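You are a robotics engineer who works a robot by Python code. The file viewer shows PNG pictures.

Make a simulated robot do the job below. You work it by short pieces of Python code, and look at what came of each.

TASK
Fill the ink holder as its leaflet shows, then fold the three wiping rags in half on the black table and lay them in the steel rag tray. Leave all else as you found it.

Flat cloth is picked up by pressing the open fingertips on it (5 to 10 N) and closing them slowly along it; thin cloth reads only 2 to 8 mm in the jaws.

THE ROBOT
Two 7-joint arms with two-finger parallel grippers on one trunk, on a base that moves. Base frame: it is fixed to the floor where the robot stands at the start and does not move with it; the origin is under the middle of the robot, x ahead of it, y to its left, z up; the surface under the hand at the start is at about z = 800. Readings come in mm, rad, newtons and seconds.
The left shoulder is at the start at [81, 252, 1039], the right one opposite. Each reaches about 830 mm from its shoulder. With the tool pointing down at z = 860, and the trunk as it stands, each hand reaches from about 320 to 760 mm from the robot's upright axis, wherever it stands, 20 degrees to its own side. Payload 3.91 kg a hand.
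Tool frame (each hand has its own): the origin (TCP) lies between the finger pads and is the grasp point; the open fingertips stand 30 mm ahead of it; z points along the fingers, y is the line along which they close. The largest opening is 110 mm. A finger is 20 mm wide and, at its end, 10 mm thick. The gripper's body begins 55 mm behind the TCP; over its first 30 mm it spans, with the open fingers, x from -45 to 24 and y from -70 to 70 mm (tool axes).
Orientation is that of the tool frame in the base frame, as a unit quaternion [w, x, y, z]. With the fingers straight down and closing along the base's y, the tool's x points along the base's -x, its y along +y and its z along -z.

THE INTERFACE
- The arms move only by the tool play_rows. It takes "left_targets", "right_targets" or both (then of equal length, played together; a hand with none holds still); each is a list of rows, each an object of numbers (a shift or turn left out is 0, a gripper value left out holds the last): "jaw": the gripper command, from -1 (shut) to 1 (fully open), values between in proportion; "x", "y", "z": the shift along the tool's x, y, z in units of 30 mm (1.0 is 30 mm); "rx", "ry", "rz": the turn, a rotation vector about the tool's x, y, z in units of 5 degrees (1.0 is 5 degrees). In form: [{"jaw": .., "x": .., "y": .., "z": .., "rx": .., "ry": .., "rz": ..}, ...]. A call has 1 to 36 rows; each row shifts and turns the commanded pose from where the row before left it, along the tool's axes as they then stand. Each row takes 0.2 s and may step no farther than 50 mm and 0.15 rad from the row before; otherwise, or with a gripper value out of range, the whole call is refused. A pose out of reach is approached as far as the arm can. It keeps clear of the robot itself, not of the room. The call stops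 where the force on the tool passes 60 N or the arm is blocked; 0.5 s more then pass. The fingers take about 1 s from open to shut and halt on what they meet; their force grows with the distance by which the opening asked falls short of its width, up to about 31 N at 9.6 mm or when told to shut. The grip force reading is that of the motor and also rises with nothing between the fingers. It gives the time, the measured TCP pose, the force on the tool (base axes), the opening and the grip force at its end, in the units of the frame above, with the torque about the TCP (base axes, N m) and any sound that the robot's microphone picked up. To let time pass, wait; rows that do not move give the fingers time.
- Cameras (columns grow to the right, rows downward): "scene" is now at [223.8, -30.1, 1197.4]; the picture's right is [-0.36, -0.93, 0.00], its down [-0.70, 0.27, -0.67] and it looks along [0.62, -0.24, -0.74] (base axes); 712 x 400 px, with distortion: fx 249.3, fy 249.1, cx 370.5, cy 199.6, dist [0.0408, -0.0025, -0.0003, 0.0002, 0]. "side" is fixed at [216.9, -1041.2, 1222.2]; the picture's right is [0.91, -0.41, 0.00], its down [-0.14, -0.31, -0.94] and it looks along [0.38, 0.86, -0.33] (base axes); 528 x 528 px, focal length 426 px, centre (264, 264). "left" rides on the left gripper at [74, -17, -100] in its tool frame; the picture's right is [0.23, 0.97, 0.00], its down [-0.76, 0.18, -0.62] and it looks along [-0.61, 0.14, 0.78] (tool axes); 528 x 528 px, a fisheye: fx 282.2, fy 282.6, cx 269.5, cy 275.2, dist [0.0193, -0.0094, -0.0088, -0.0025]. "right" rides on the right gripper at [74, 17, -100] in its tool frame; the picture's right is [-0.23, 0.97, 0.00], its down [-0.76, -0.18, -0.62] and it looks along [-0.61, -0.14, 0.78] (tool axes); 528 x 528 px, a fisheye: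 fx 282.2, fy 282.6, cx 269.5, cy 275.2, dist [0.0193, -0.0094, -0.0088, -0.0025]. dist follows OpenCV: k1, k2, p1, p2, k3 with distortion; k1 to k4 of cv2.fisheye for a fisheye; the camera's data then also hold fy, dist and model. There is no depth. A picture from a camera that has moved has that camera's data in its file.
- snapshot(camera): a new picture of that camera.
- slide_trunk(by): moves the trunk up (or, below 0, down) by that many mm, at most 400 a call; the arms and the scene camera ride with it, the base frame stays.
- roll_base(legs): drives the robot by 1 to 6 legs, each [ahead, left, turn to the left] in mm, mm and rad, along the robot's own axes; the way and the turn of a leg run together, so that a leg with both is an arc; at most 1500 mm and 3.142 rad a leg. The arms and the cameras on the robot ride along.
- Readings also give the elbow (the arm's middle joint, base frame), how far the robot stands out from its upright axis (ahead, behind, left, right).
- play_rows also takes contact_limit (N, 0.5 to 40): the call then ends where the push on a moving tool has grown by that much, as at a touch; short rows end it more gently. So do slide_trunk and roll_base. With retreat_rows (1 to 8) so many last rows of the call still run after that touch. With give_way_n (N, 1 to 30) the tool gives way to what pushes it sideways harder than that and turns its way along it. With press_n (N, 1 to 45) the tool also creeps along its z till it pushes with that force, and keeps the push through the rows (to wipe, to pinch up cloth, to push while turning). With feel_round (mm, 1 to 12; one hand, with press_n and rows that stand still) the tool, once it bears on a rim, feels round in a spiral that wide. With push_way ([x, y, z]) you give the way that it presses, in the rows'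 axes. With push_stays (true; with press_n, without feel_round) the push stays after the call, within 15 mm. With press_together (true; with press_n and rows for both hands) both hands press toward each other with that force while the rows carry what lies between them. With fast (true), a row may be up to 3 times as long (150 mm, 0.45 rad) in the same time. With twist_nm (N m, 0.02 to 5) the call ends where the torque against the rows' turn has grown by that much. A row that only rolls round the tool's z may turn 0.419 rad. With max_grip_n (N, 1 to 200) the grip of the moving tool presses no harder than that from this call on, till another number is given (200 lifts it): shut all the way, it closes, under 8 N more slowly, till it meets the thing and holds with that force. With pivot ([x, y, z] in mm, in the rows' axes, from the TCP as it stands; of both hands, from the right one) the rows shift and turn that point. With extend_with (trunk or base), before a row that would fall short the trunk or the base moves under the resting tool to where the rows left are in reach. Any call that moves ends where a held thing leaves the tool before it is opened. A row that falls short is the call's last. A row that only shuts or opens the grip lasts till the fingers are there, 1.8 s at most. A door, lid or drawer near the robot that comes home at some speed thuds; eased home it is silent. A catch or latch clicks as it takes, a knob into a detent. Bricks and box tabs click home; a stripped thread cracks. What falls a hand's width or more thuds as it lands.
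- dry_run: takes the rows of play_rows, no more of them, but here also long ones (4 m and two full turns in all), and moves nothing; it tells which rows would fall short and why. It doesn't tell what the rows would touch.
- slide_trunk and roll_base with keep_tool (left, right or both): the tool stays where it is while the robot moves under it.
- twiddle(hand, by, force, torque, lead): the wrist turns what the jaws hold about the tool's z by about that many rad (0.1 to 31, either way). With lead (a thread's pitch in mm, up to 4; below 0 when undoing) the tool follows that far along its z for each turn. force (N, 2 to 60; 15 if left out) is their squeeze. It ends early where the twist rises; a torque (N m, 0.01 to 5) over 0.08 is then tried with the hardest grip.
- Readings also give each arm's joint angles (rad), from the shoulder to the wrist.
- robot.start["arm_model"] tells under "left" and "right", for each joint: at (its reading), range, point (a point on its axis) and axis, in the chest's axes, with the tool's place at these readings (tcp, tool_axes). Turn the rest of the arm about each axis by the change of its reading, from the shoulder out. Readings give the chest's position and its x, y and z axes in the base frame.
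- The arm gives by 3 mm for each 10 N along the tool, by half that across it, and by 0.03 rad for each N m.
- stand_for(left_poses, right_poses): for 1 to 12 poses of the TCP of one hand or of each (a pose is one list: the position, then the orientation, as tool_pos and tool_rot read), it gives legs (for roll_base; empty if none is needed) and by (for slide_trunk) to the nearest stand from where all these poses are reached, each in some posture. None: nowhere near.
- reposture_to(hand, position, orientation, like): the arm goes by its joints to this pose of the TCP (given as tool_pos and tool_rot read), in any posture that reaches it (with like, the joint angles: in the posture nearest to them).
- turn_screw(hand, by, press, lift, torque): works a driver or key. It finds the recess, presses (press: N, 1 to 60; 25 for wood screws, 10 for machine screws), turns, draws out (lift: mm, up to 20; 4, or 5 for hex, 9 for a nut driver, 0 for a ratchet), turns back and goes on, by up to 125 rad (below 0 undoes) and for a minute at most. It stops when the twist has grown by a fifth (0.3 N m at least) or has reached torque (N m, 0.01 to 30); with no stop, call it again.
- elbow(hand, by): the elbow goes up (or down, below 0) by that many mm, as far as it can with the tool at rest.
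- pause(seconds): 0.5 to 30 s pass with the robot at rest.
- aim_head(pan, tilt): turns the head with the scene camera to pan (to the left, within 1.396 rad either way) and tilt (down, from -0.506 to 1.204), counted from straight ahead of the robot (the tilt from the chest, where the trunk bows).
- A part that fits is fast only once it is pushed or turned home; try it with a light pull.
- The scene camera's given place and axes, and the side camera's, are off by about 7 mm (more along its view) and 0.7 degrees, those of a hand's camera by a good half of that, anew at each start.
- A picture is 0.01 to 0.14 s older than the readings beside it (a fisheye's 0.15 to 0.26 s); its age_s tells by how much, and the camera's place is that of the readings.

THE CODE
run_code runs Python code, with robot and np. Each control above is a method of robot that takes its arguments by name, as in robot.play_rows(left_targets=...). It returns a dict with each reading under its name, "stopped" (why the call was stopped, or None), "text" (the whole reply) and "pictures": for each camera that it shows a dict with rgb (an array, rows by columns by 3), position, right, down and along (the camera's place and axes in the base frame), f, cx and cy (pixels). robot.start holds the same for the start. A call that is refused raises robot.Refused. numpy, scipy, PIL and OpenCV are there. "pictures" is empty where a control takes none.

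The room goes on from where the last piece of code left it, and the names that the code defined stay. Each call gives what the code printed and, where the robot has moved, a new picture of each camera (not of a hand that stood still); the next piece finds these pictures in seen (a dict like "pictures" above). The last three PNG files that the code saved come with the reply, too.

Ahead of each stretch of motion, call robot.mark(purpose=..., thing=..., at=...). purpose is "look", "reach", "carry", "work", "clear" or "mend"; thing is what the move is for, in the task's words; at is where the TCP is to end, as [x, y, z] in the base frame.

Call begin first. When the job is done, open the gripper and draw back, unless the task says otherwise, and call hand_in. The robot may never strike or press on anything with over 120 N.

Request:
begin()

```text
The code runs in /workdir/runs/start0.
clock: 0.0
left_tool_pos: [423.4, 401.3, 994.0]
left_tool_rot: [0.0, 0.0, 1.0, 0.0]
left_wrist_force: [-0.1, -0.1, -0.6]
left_torque: [-0.01, 0.01, 0.01]
left_gripper_width: 109.8
left_gripper_force: 0.1
left_joint angles: [0.293, 2.011, 0.485, 1.984, -1.124, 1.541, -2.564]
left_elbow: [149.3, 550.8, 1179.8]
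right_tool_pos: [411.2, -362.7, 1028.8]
right_tool_rot: [0.001, 0.0, 1.0, 0.0]
right_wrist_force: [-0.1, -0.4, 0.5]
right_torque: [-0.01, -0.01, 0.0]
right_gripper_width: 109.9
right_gripper_force: 0.0
right_joint angles: [0.374, 2.154, 0.469, 2.014, 2.169, -1.503, 0.625]
right_elbow: [151.3, -522.5, 1225.7]
trunk travel left (down, up): [-300.0, 214.0]
robot x, y, heading: [-0.1, -2.7, 0.001]
stands out: [474.0, 316.0, 626.0, 604.0]
chest position: [65.0, -0.4, 1050.3]
chest axes: [[0.8328, 0.0, -0.5536], [0.0, 1.0, 0.0], [0.5536, 0.0, 0.8328]]
head pan, tilt: [-0.367, 0.841]
at 0 s; pictures: scene, right, left, side
```

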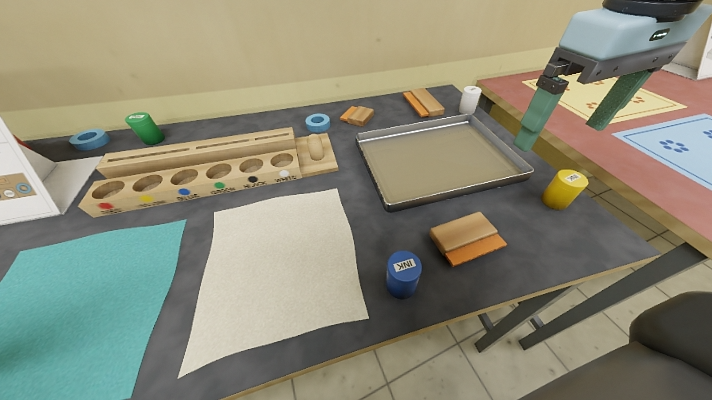

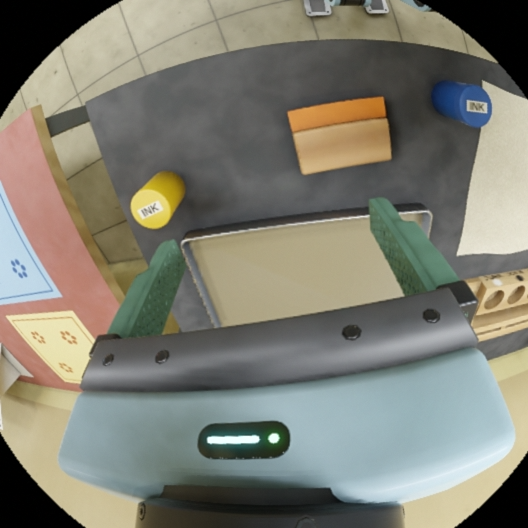

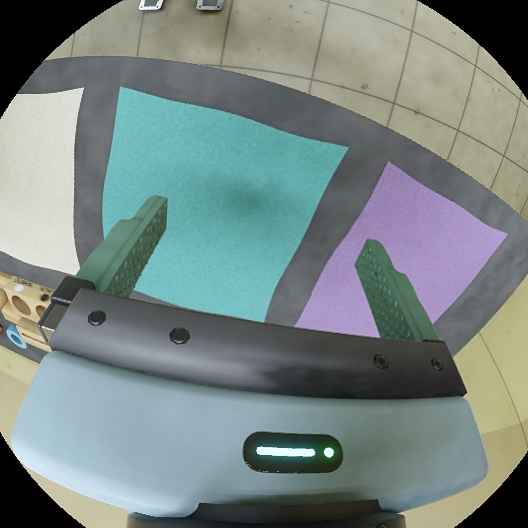

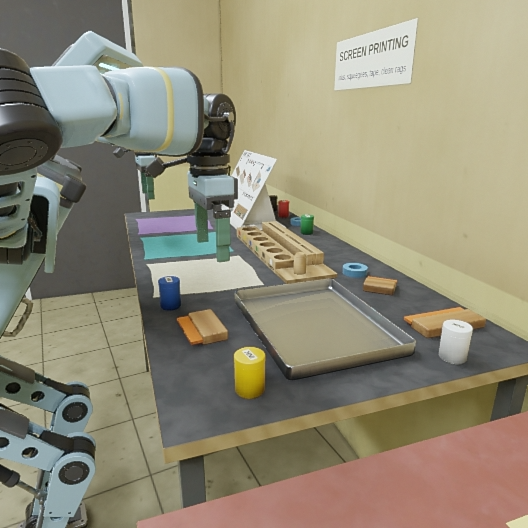

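```python
import cv2, json
from PIL import Image
print(robot.start.keys())
P=robot.start['pictures']
for k,v in P.items():
    print(k,{a:b for a,b in v.items() if a!='rgb'})
print(robot.start['arm_model'])
def save(img,name,s=2,box=None):
    im=Image.fromarray(img)
    if box: im=im.crop(box)
    im=im.resize((int(im.width*s),int(im.height*s)),Image.LANCZOS); im.save(name)
save(P['scene']['rgb'],'a.png',2.5)
save(P['side']['rgb'],'b.png',4,(180,130,528,400))
```

```text
dict_keys(['stopped', 'text', 'clock', 'left_tool_pos', 'left_tool_rot', 'left_wrist_force', 'left_torque', 'left_gripper_width', 'left_gripper_force', 'left_joint angles', 'left_elbow', 'right_tool_pos', 'right_tool_rot', 'right_wrist_force', 'right_torque', 'right_gripper_width', 'right_gripper_force', 'right_joint angles', 'right_elbow', 'trunk travel left (down, up)', 'robot x, y, heading', 'stands out', 'chest position', 'chest axes', 'head pan, tilt', 'pictures', 'arm_model'])
scene {'position': array([ 223.8,  -30.1, 1197.4]), 'right': array([-0.3577, -0.9338,  0.    ]), 'down': array([-0.6956,  0.2665, -0.6672]), 'along': array([ 0.623 , -0.2387, -0.7449]), 'f': 249.3, 'cx': 370.5, 'cy': 199.6, 'fy': 249.1, 'dist': array([ 0.0408, -0.0025, -0.0003,  0.0002,  0.    ]), 'model': 'radial', 'age_s': 0.028}
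right {'position': array([ 339.8, -346.8, 1129. ]), 'right': array([ 2.288e-01,  9.735e-01, -8.000e-04]), 'down': array([ 0.7608, -0.1783,  0.6241]), 'along': array([ 0.6074, -0.1434, -0.7814]), 'f': 282.2, 'cx': 269.5, 'cy': 275.2, 'fy': 282.6, 'dist': array([ 0.0193, -0.0094, -0.0088, -0.0025]), 'model': 'fisheye', 'age_s': 0.246}
left {'position': array([ 350.1,  385.1, 1092.4]), 'right': array([-0.2272,  0.9738,  0.0014]), 'down': array([0.7605, 0.1765, 0.6248]), 'along': array([ 0.6082,  0.143 , -0.7807]), 'f': 282.2, 'cx': 269.5, 'cy': 275.2, 'fy': 282.6, 'dist': array([ 0.0193, -0.0094, -0.0088, -0.0025]), 'model': 'fisheye', 'age_s': 0.196}
side {'position': array([  216.9, -1041.2,  1222.2]), 'right': array([ 0.914 , -0.4057,  0.    ]), 'down': array([-0.1356, -0.3055, -0.9425]), 'along': array([ 0.3824,  0.8614, -0.3342]), 'f': 425.6, 'cx': 264.0, 'cy': 264.0, 'age_s': 0.085}
{'left': {'at': [0.29252, 2.01079, 0.48503, 1.98461, -1.12347, 1.54165, -2.56406], 'range': [[-1.15192, 2.96706], [-0.40143, 2.56563], [-2.56563, 2.56563], [0.03491, 2.51327], [-2.86234, 2.86234], [-2.00713, 2.00713], [-3.00197, 3.00197]], 'point': [[20.0, 182.0, 0.0], [20.0, 252.0, 0.0], [7.7, 342.3, 40.7], [0.9, 547.2, 155.5], [76.4, 516.0, 217.8], [225.5, 402.0, 309.6], [256.0, 402.0, 263.8]], 'axis': [[0.0, -1.0, 0.0], [0.9575, 0.0, 0.2883], [0.1228, -0.9048, -0.4078], [0.6772, 0.3768, -0.632], [-0.7136, 0.5456, -0.4394], [0.4546, 0.8379, 0.3021], [-0.5536, 0.0001, 0.8328]], 'slides': [False, False, False, False, False, False, False], 'tcp': [330.7, 402.0, 151.4], 'tool_axes': [[-0.8328, -0.0001, -0.5536], [-0.0001, 1.0, -0.0001], [0.5536, -0.0001, -0.8328]]}, 'right': {'at': [0.37367, 2.15304, 0.46949, 2.01376, 2.16997, -1.50273, 0.62465], 'range': [[-1.15192, 2.96706], [-0.40143, 2.56563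], [-2.56563, 2.56563], [0.03491, 2.51327], [-2.86234, 2.86234], [-2.00713, 2.00713], [-3.00197, 3.00197]], 'point': [[20.0, -182.0, 0.0], [20.0, -252.0, 0.0], [0.0, -335.4, 51.1], [-26.1, -522.5, 190.7], [47.4, -484.6, 251.9], [196.0, -362.9, 333.9], [226.5, -362.9, 288.1]], 'axis': [[0.0, -1.0, 0.0], [-0.931, 0.0, -0.3651], [-0.2008, -0.8352, 0.512], [-0.6931, 0.4905, 0.5283], [0.7116, 0.5828, 0.3925], [0.4862, -0.8117, 0.3238], [0.5544, 0.0001, -0.8322]], 'slides': [False, False, False, False, False, False, False], 'tcp': [301.3, -362.9, 175.7], 'tool_axes': [[-0.8322, 0.0008, -0.5544], [0.0006, 1.0, 0.0005], [0.5544, 0.0001, -0.8322]]}}
at 0 s; pictures: a.png, b.png
```

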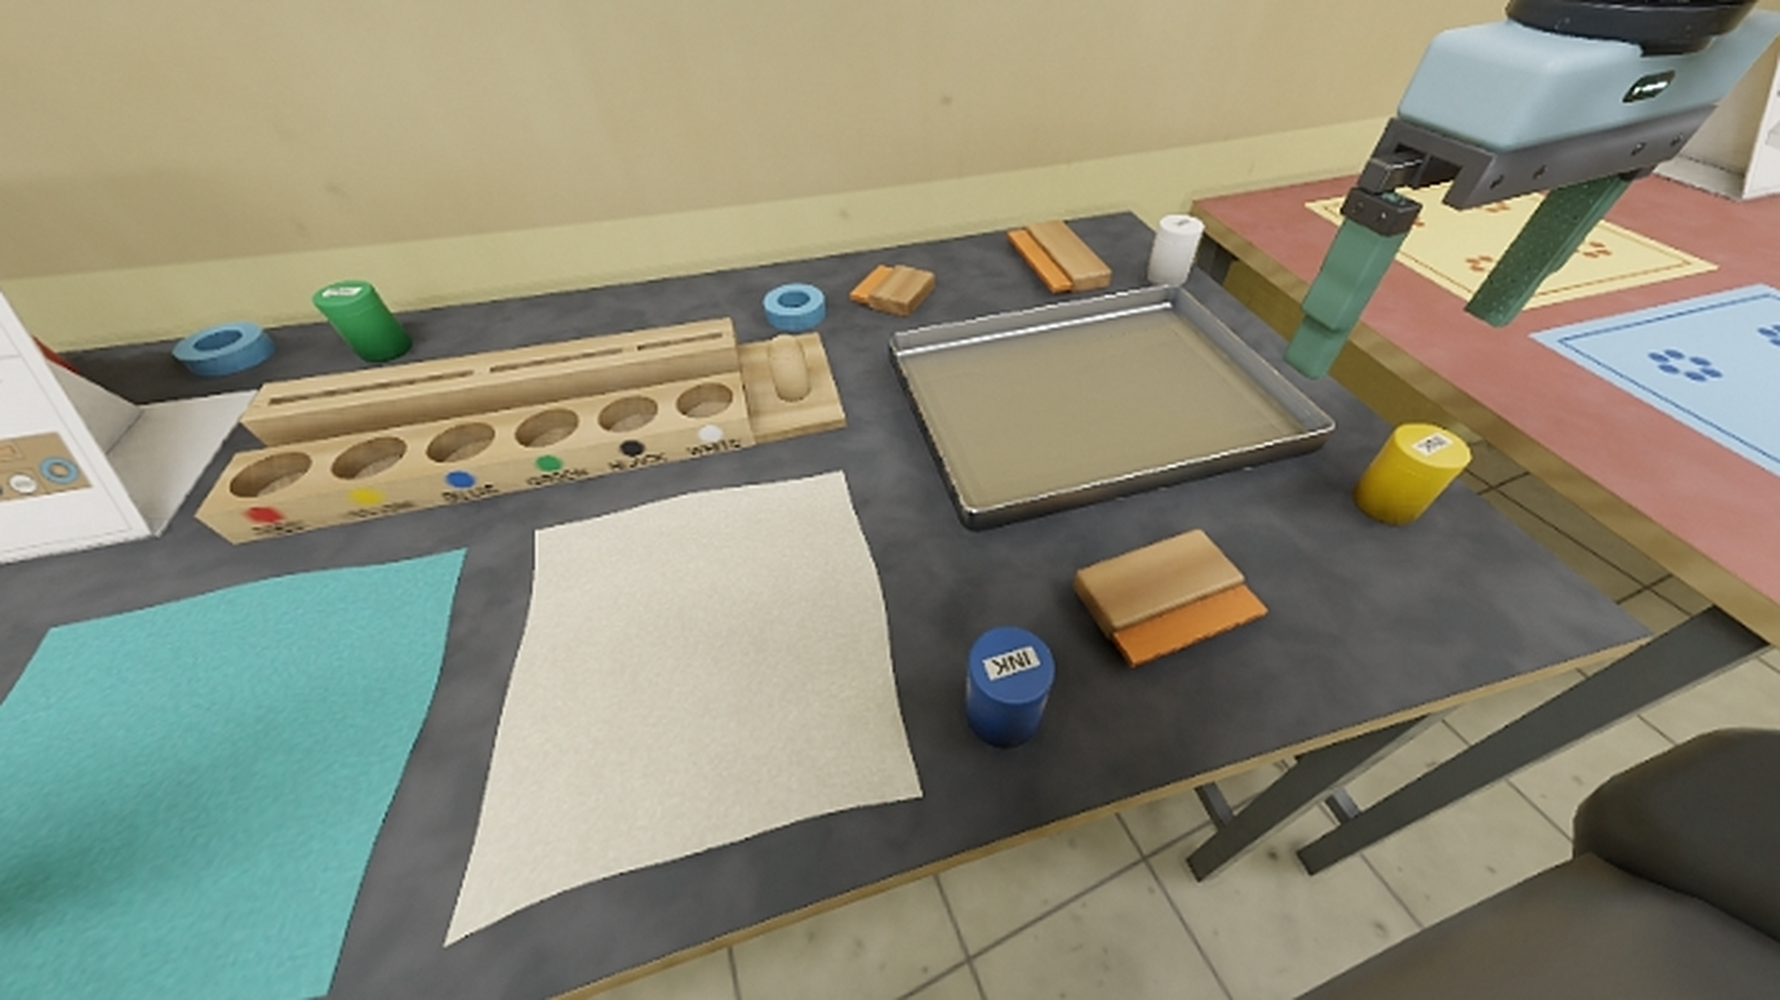

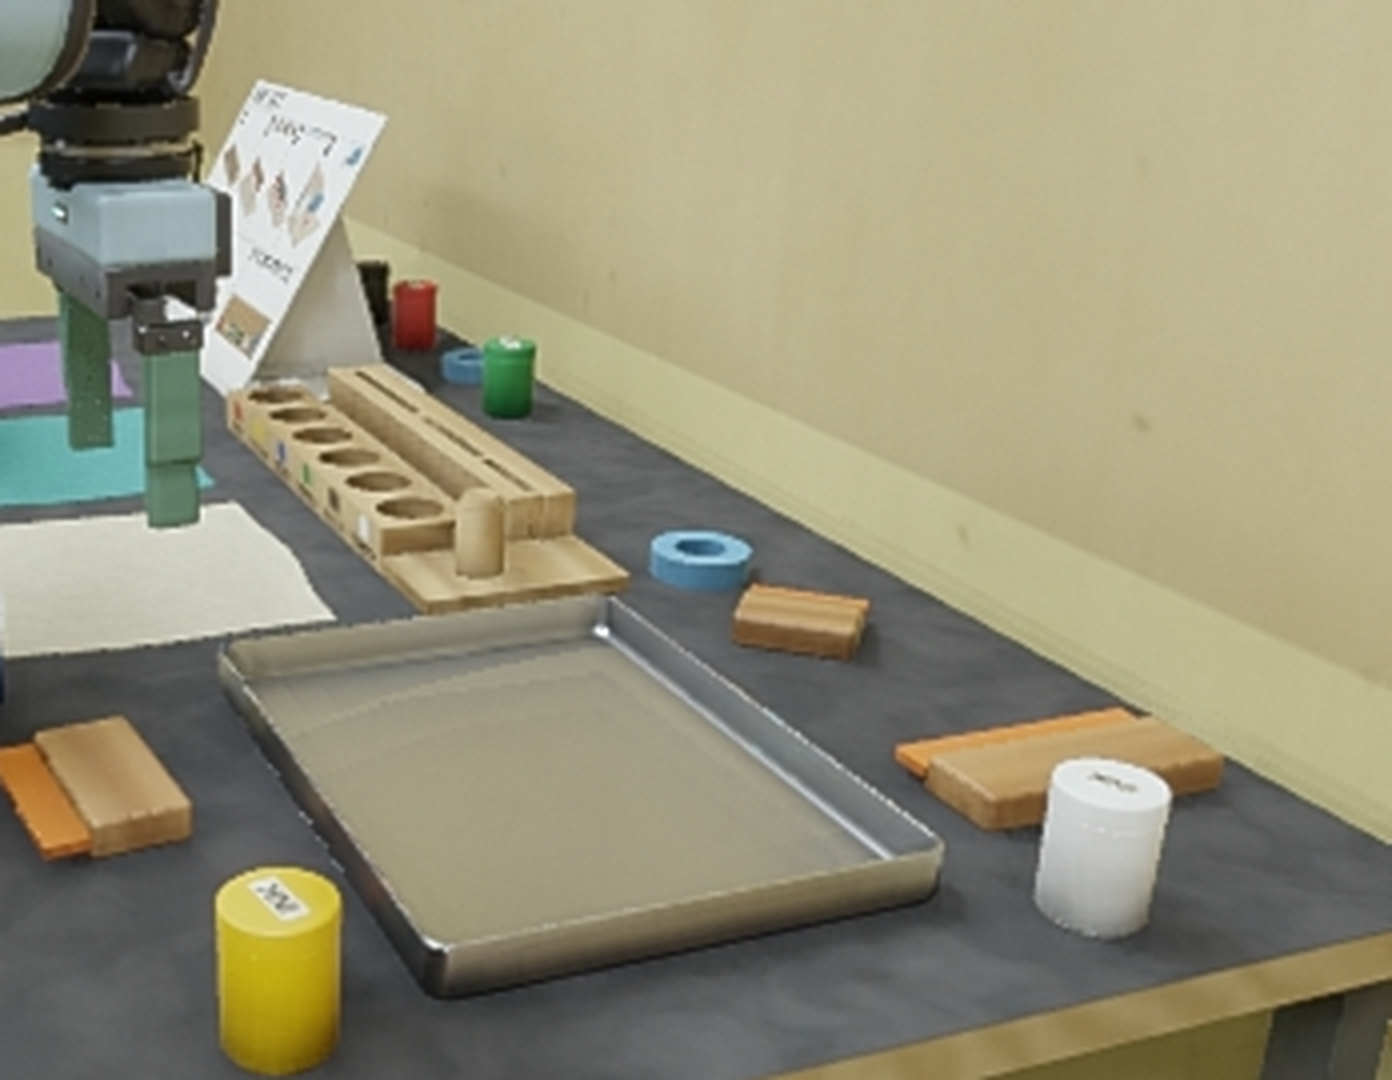

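```python
from scipy.spatial.transform import Rotation as Rot, Slerp
np.set_printoptions(precision=1,suppress=True,linewidth=160)
def ray(c,u,v):
    K=np.array([[c['f'],0,c['cx']],[0,c.get('fy',c['f']),c['cy']],[0,0,1.]])
    p=np.array([[[u,v]]],float)
    m=c.get('model')
    if m=='fisheye': q=cv2.fisheye.undistortPoints(p,K,np.array(c['dist']))[0,0]
    elif m=='radial': q=cv2.undistortPoints(p,K,np.array(c['dist']))[0,0]
    else: q=np.array([(u-c['cx'])/c['f'],(v-c['cy'])/c['f']])
    d=q[0]*c['right']+q[1]*c['down']+c['along']
    return d/np.linalg.norm(d)
def onz(c,u,v,z):
    d=ray(c,u,v); return c['position']+d*(z-c['position'][2])/d[2]
def proj(c,X):
    X=np.atleast_2d(np.array(X,float))-c['position']
    Q=np.stack([X@c['right'],X@c['down'],X@c['along']],1)
    m=c.get('model'); fy=c.get('fy',c['f'])
    if m=='fisheye':
        r=np.hypot(Q[:,0],Q[:,1]); th=np.arctan2(r,Q[:,2]); k=c['dist']
        td=th*(1+k[0]*th**2+k[1]*th**4+k[2]*th**6+k[3]*th**8); s=td/np.maximum(r,1e-9)
        x=Q[:,0]*s;y=Q[:,1]*s
    else:
        x=Q[:,0]/Q[:,2];y=Q[:,1]/Q[:,2]
        if m=='radial':
            k1,k2,p1,p2,k3=c['dist']; r2=x*x+y*y; f=1+k1*r2+k2*r2**2+k3*r2**3
            x,y=x*f+2*p1*x*y+p2*(r2+2*x*x), y*f+p1*(r2+2*y*y)+2*p2*x*y
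    return np.stack([x*c['f']+c['cx'],y*fy+c['cy']],1)
def tri(*obs):
    A=np.zeros((3,3));b=np.zeros(3)
    for c,u,v in obs:
        d=ray(c,u,v);M=np.eye(3)-np.outer(d,d);A+=M;b+=M@c['position']
    X=np.linalg.solve(A,b)
    return X,[round(float(np.linalg.norm(np.cross(X-c['position'],ray(c,u,v)))),1) for c,u,v in obs]
def ortho(c,x0,x1,y0,y1,z,s=2,name=None,grid=50):
    # top view: up = +x, left = +y
    xs=np.arange(x1,x0,-1/s); ys=np.arange(y1,y0,-1/s)
    XX,YY=np.meshgrid(xs,ys,indexing='ij')
    uv=proj(c,np.stack([XX.ravel(),YY.ravel(),np.full(XX.size,z)],1)).astype(np.float32)
    im=cv2.remap(c['rgb'],uv[:,0].reshape(XX.shape),uv[:,1].reshape(XX.shape),cv2.INTER_CUBIC)
    im=np.ascontiguousarray(im)
    if grid:
        ov=im.copy()
        for x in range(int(np.ceil(x0/grid)*grid),int(x1)+1,grid):
            r=int(round((x1-x)*s)); cv2.line(ov,(0,r),(im.shape[1],r),(255,255,255),1); cv2.putText(im,str(x),(2,r-2),0,0.45,(255,0,0),1);cv2.putText(ov,str(x),(2,r-2),0,0.45,(255,0,0),1)
        for y in range(int(np.ceil(y0/grid)*grid),int(y1)+1,grid):
            r=int(round((y1-y)*s)); cv2.line(ov,(r,0),(r,im.shape[0]),(255,255,255),1); cv2.putText(im,str(y),(r+2,12),0,0.45,(255,0,0),1);cv2.putText(ov,str(y),(r+2,12),0,0.45,(255,0,0),1)
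        im=cv2.addWeighted(im,0.65,ov,0.35,0)
    if name: Image.fromarray(im).save(name)
    return im
S0=P['scene'];SD0=P['side'];L0=P['left'];R0=P['right']
robot.mark(purpose='look',thing='leaflet',at=[423,401,994])
r=robot.aim_head(pan=0.6,tilt=0.6)
print(r['text'])
S1=r['pictures']['scene'] if r['pictures'] else robot.snapshot(camera='scene')['pictures']['scene']
save(S1['rgb'],'a.png',2.5)
```

```text
clock: 1.6
left_tool_pos: [423.4, 401.3, 994.0]
left_tool_rot: [0.0, 0.0, 1.0, 0.0]
left_wrist_force: [-0.1, -0.3, -0.4]
left_torque: [0.0, -0.02, 0.0]
left_gripper_width: 109.8
left_gripper_force: 0.0
left_joint angles: [0.293, 2.011, 0.485, 1.984, -1.124, 1.541, -2.564]
left_elbow: [149.3, 550.8, 1179.8]
right_tool_pos: [411.2, -362.7, 1028.8]
right_tool_rot: [0.001, 0.0, 1.0, 0.0]
right_wrist_force: [0.2, -0.1, -0.6]
right_torque: [0.0, 0.0, -0.02]
right_gripper_width: 109.9
right_gripper_force: 0.1
right_joint angles: [0.374, 2.154, 0.469, 2.014, 2.169, -1.503, 0.625]
right_elbow: [151.3, -522.5, 1225.7]
trunk travel left (down, up): [-300.0, 214.0]
robot x, y, heading: [-0.1, -2.7, 0.001]
stands out: [474.0, 316.0, 626.0, 604.0]
chest position: [65.0, -0.4, 1050.3]
chest axes: [[0.8328, 0.0, -0.5536], [0.0, 1.0, 0.0], [0.5536, 0.0, 0.8328]]
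head pan, tilt: [0.6, 0.6]
at 2 s; pictures: scene, side, a.png
```

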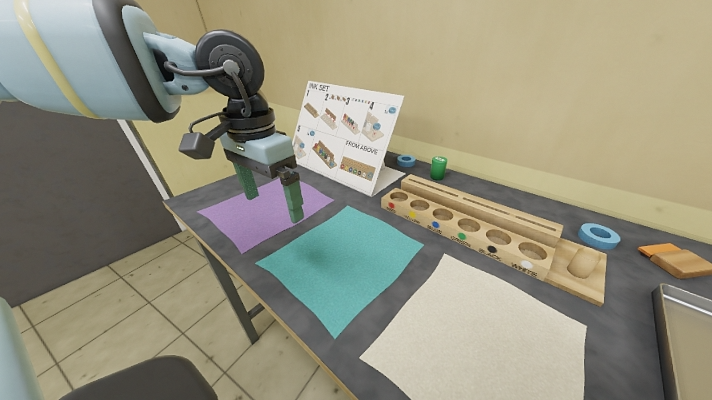

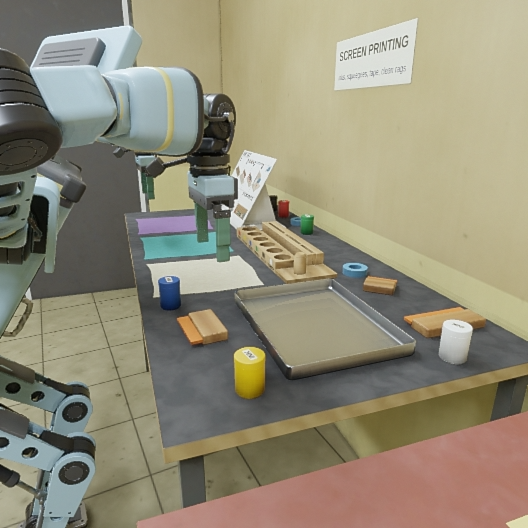

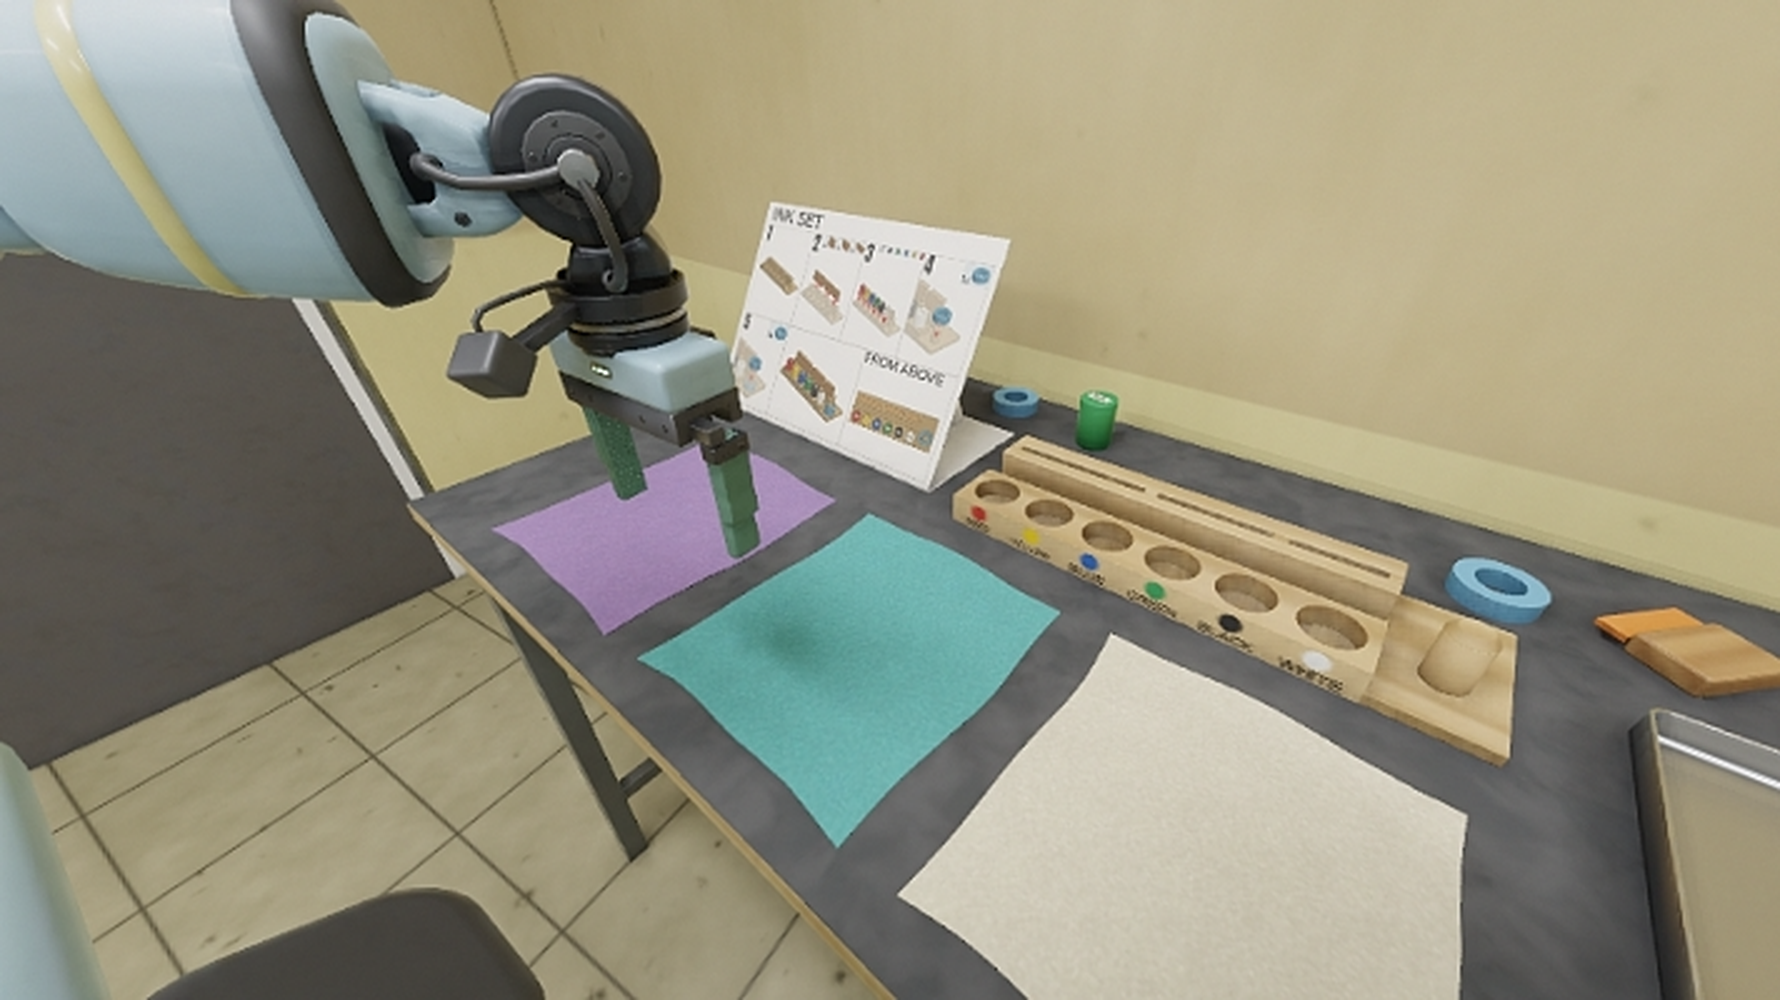

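```python
# average several snapshots for less grain
def snap(cam,n=1):
    ps=[robot.snapshot(camera=cam)['pictures'][cam] for i in range(n)]
    c=dict(ps[-1]); 
    if n>1: c['rgb']=np.clip(np.mean([p['rgb'].astype(float) for p in ps],0)+.5,0,255).astype(np.uint8)
    return c
S1=snap('scene',4)
save(S1['rgb'],'a.png',10,(285,70,415,205))
ortho(S0,200,950,-650,500,800,1.4,'b.png')
ortho(S1,200,950,-200,950,800,1.4,'c.png')
```

```text
at 2 s; pictures: a.png, b.png, c.png
```

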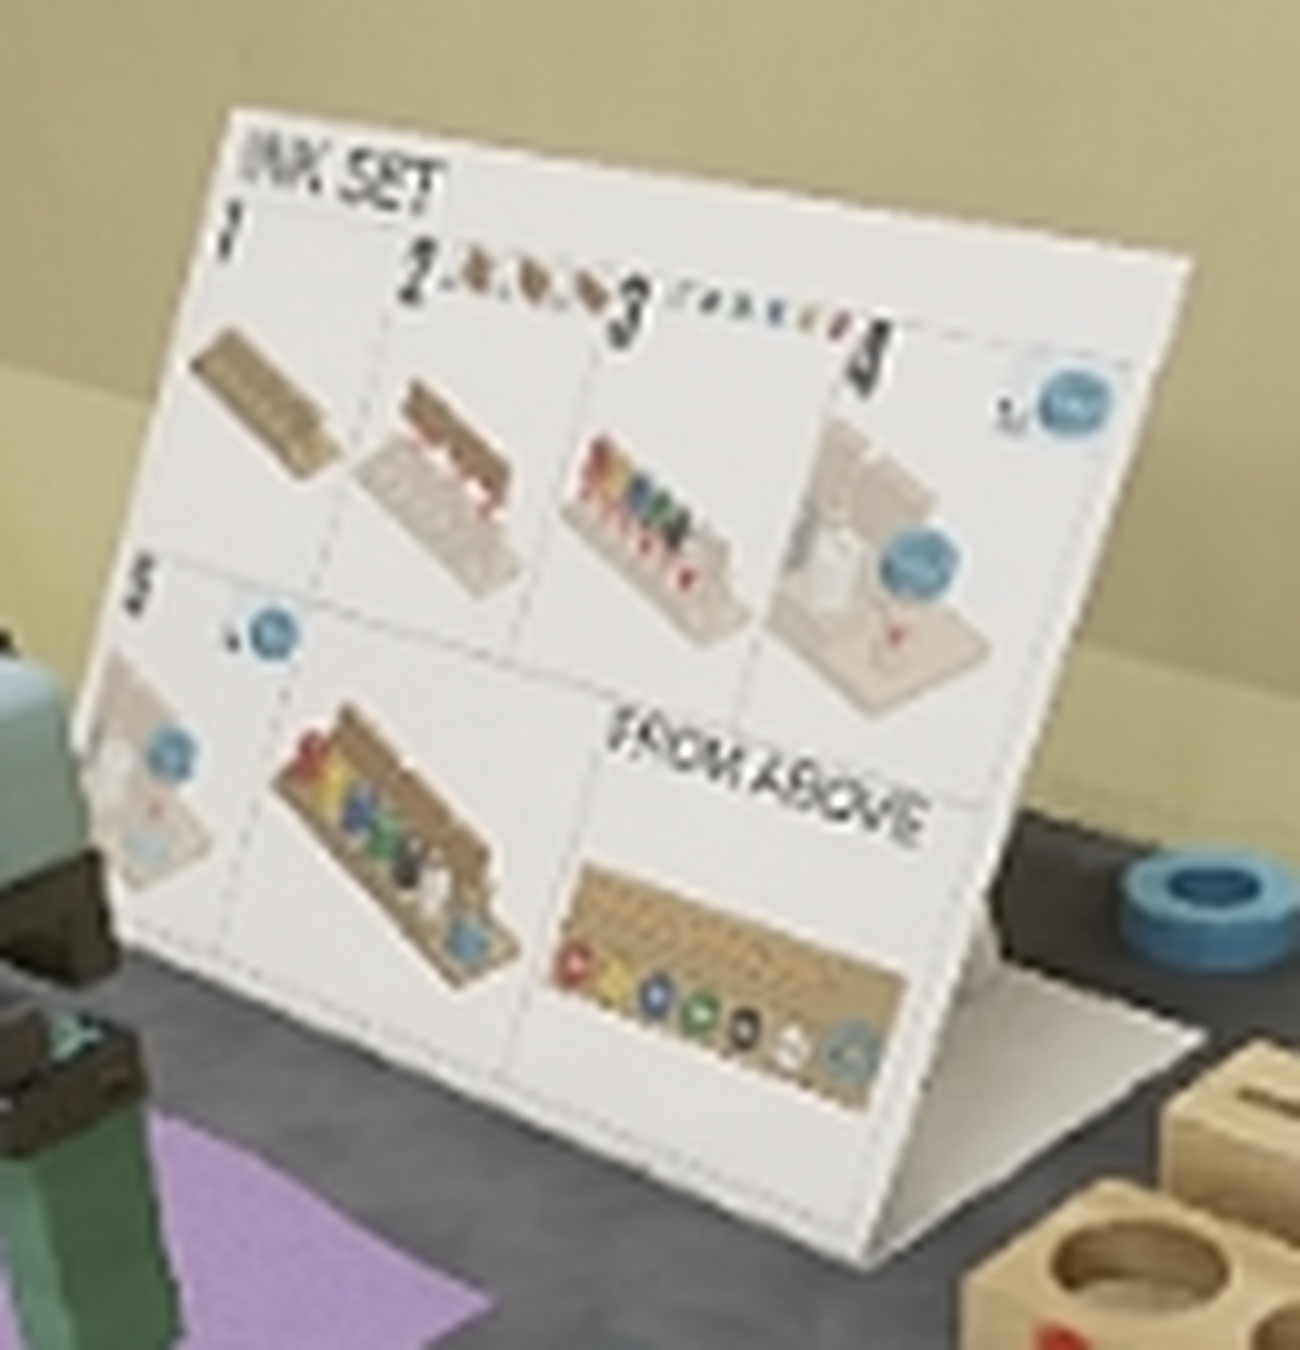

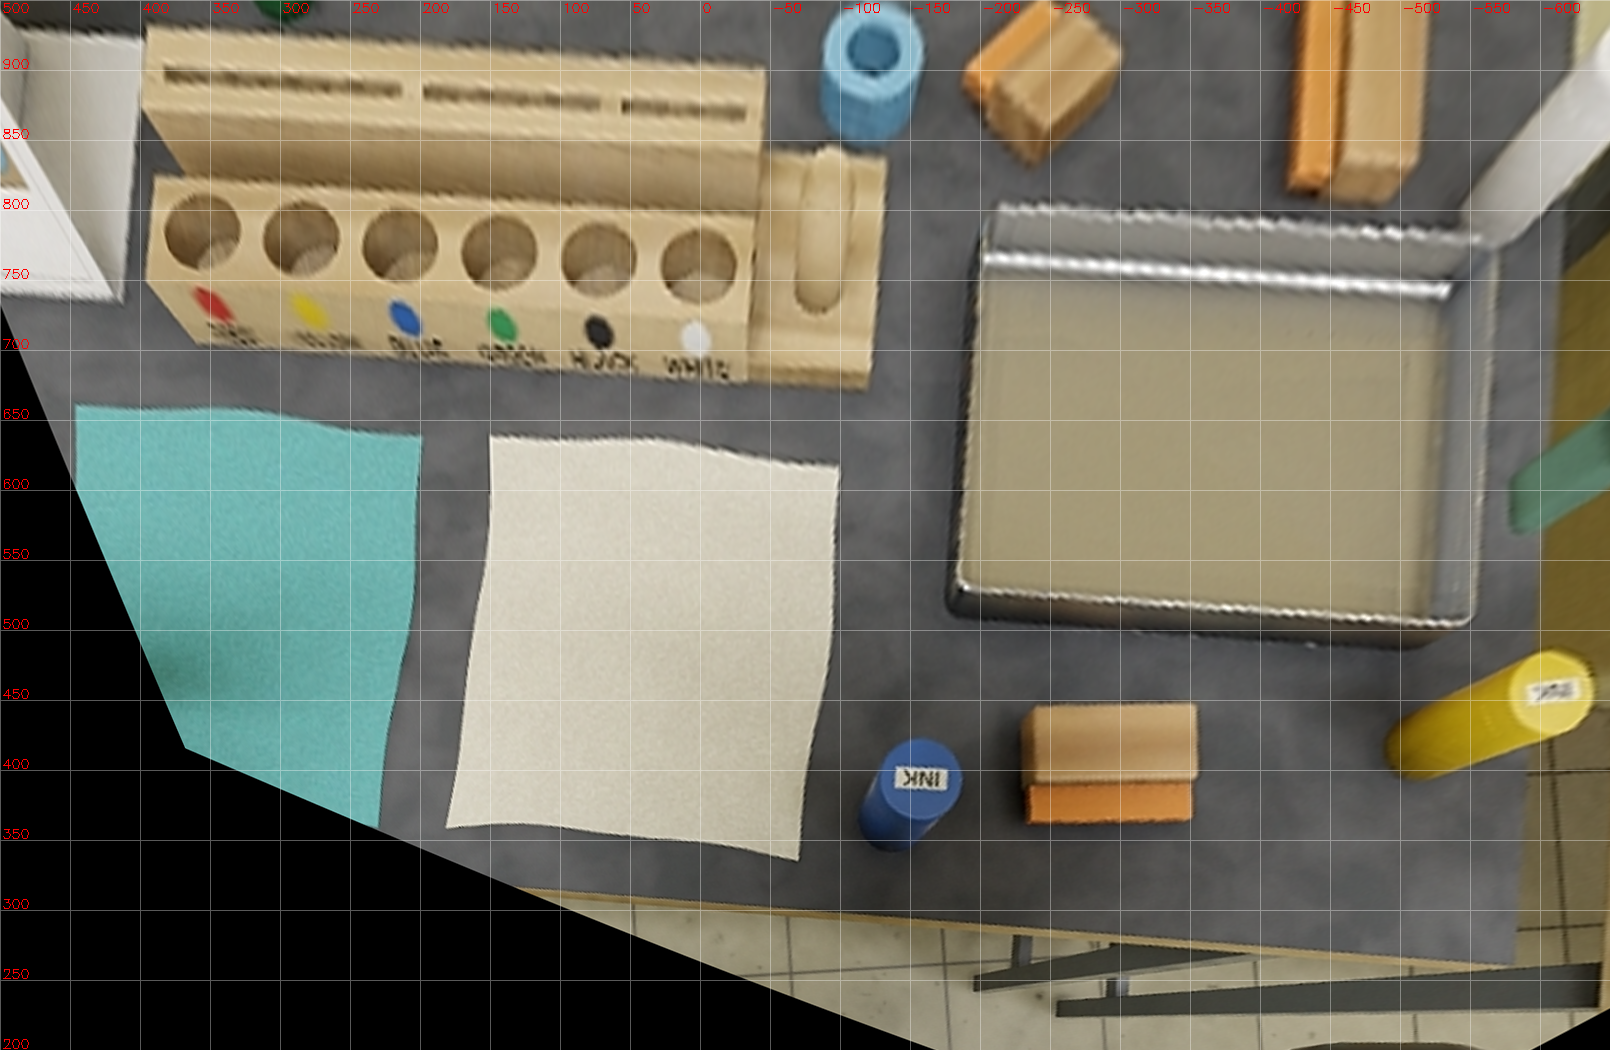

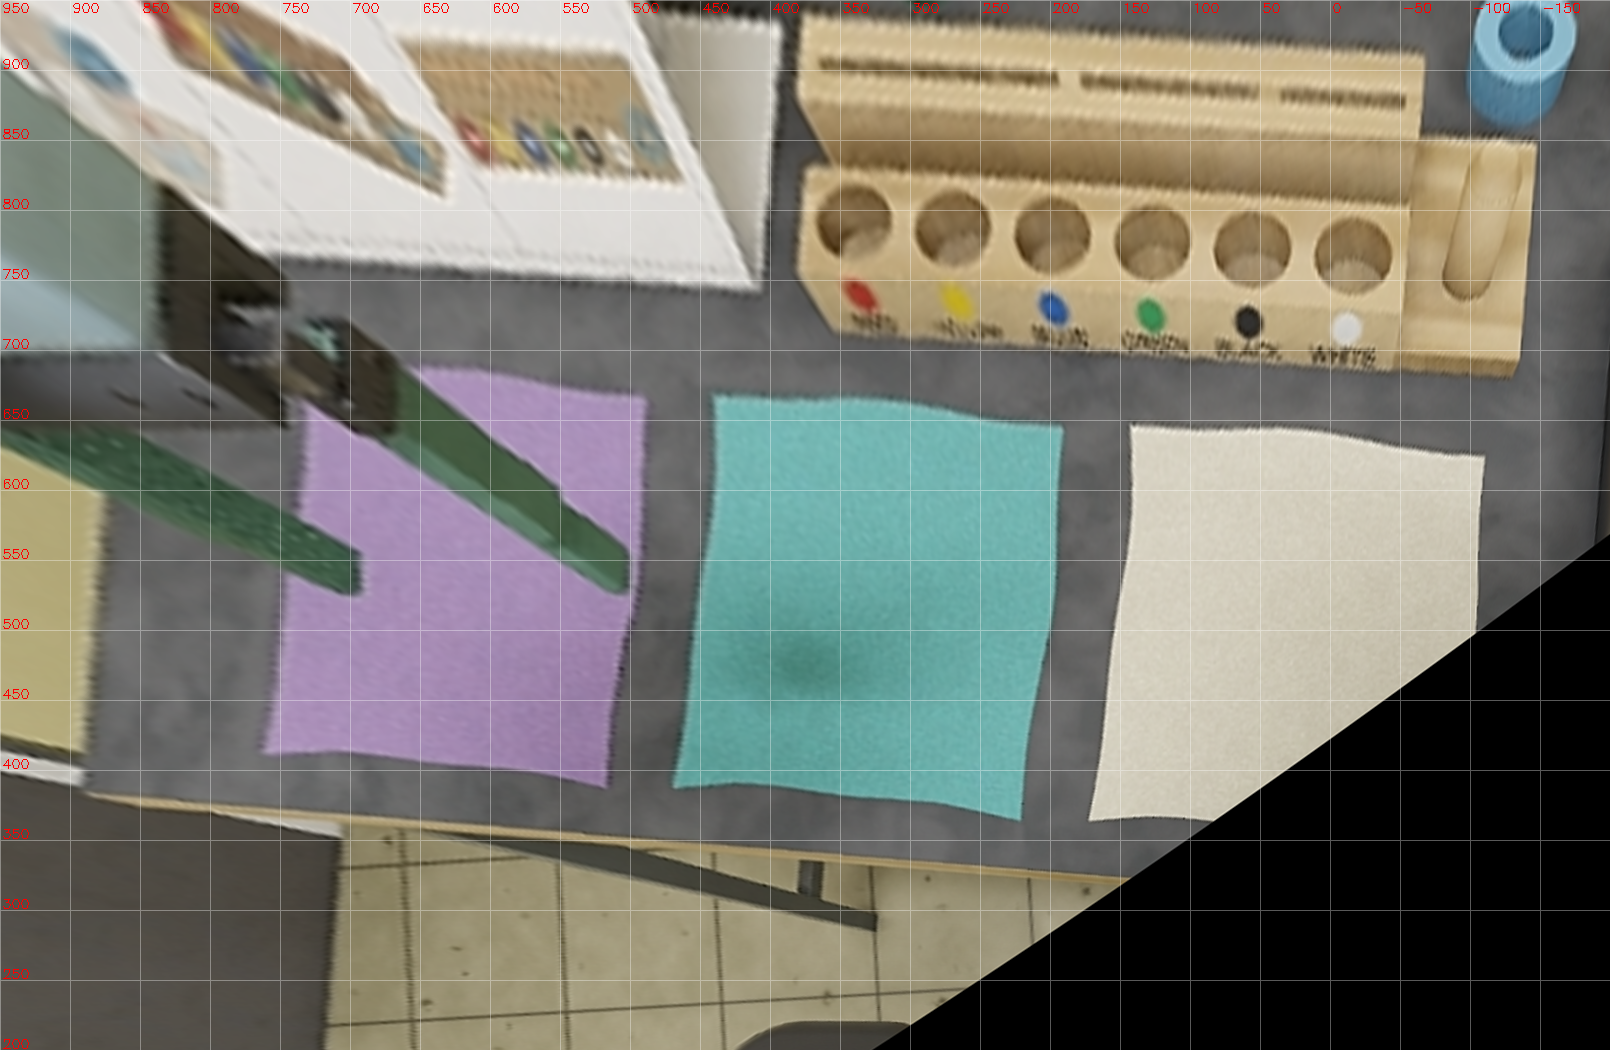

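```python
SD=snap('side',4)
save(SD['rgb'],'a.png',3.2,(0,100,330,528))
def ony(c,u,v,y):
    d=ray(c,u,v); return c['position']+d*(y-c['position'][1])/d[1]
for u,v in [(93,410),(95,468),(52,272),(85,190),(30,300),(85,520),(45,250)]:
    print((u,v),ony(SD,u,v,-120),ony(SD,u,v,0))
print('table corner',onz(SD,165,448,800),onz(SD,124,213,800),onz(SD,528,368,800))
for n,(u,v) in dict(black=(273,210),red=(283.5,215.5),green=(307,232),tape=(296,223)).items(): print(n,onz(SD,u,v,800))
print('green',tri((S0,343/2.5,292/2.5),(SD,180+510/4,130+344/4)), tri((S1,1098/2.5,398/2.5),(SD,180+510/4,130+344/4)))
print('yellow',tri((S0,1432/2.5,444/2.5),(SD,180+279/4,130+900/4)))
print('white',tri((S0,1181/2.5,224/2.5),(SD,180+1110/4,130+783/4)))
save(SD['rgb'],'b.png',12,(220,140,330,250))
```

```text
(93, 410) [ 185.5 -120.   563.5] [181.4   0.  477.7]
(95, 468) [ 169.  -120.   395.7] [162.8   0.  288.1]
(52, 272) [ 151.2 -120.   915.7] [142.6   0.  875.8]
(85, 190) [ 235.2 -120.  1077.6] [ 237.6    0.  1058.8]
(30, 300) [ 102.4 -120.   862. ] [ 87.5   0.  815.1]
(85, 520) [ 126.1 -120.   243.6] [114.3   0.  116.1]
(45, 250) [ 145.7 -120.   963.6] [136.5   0.  930. ]
table corner [ 280.2 -572.3  800. ] [403.9 927.  800. ] [ 902.1 -641.   800. ]
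black [1041.   712.8  800. ]
red [1035.5  592.6  800. ]
green [994.4 311.  800. ]
tape [1022.1  451.1  800. ]
green (array([991. , 310. , 856.1]), [6.3, 6.3]) (array([984.7, 297.2, 862. ]), [3.5, 3.5])
yellow (array([ 422.1, -512.6,  869.2]), [6.5, 6.5])
white (array([ 799.2, -566.6,  866.3]), [3.0, 3.0])
at 2 s; pictures: a.png, b.png
```

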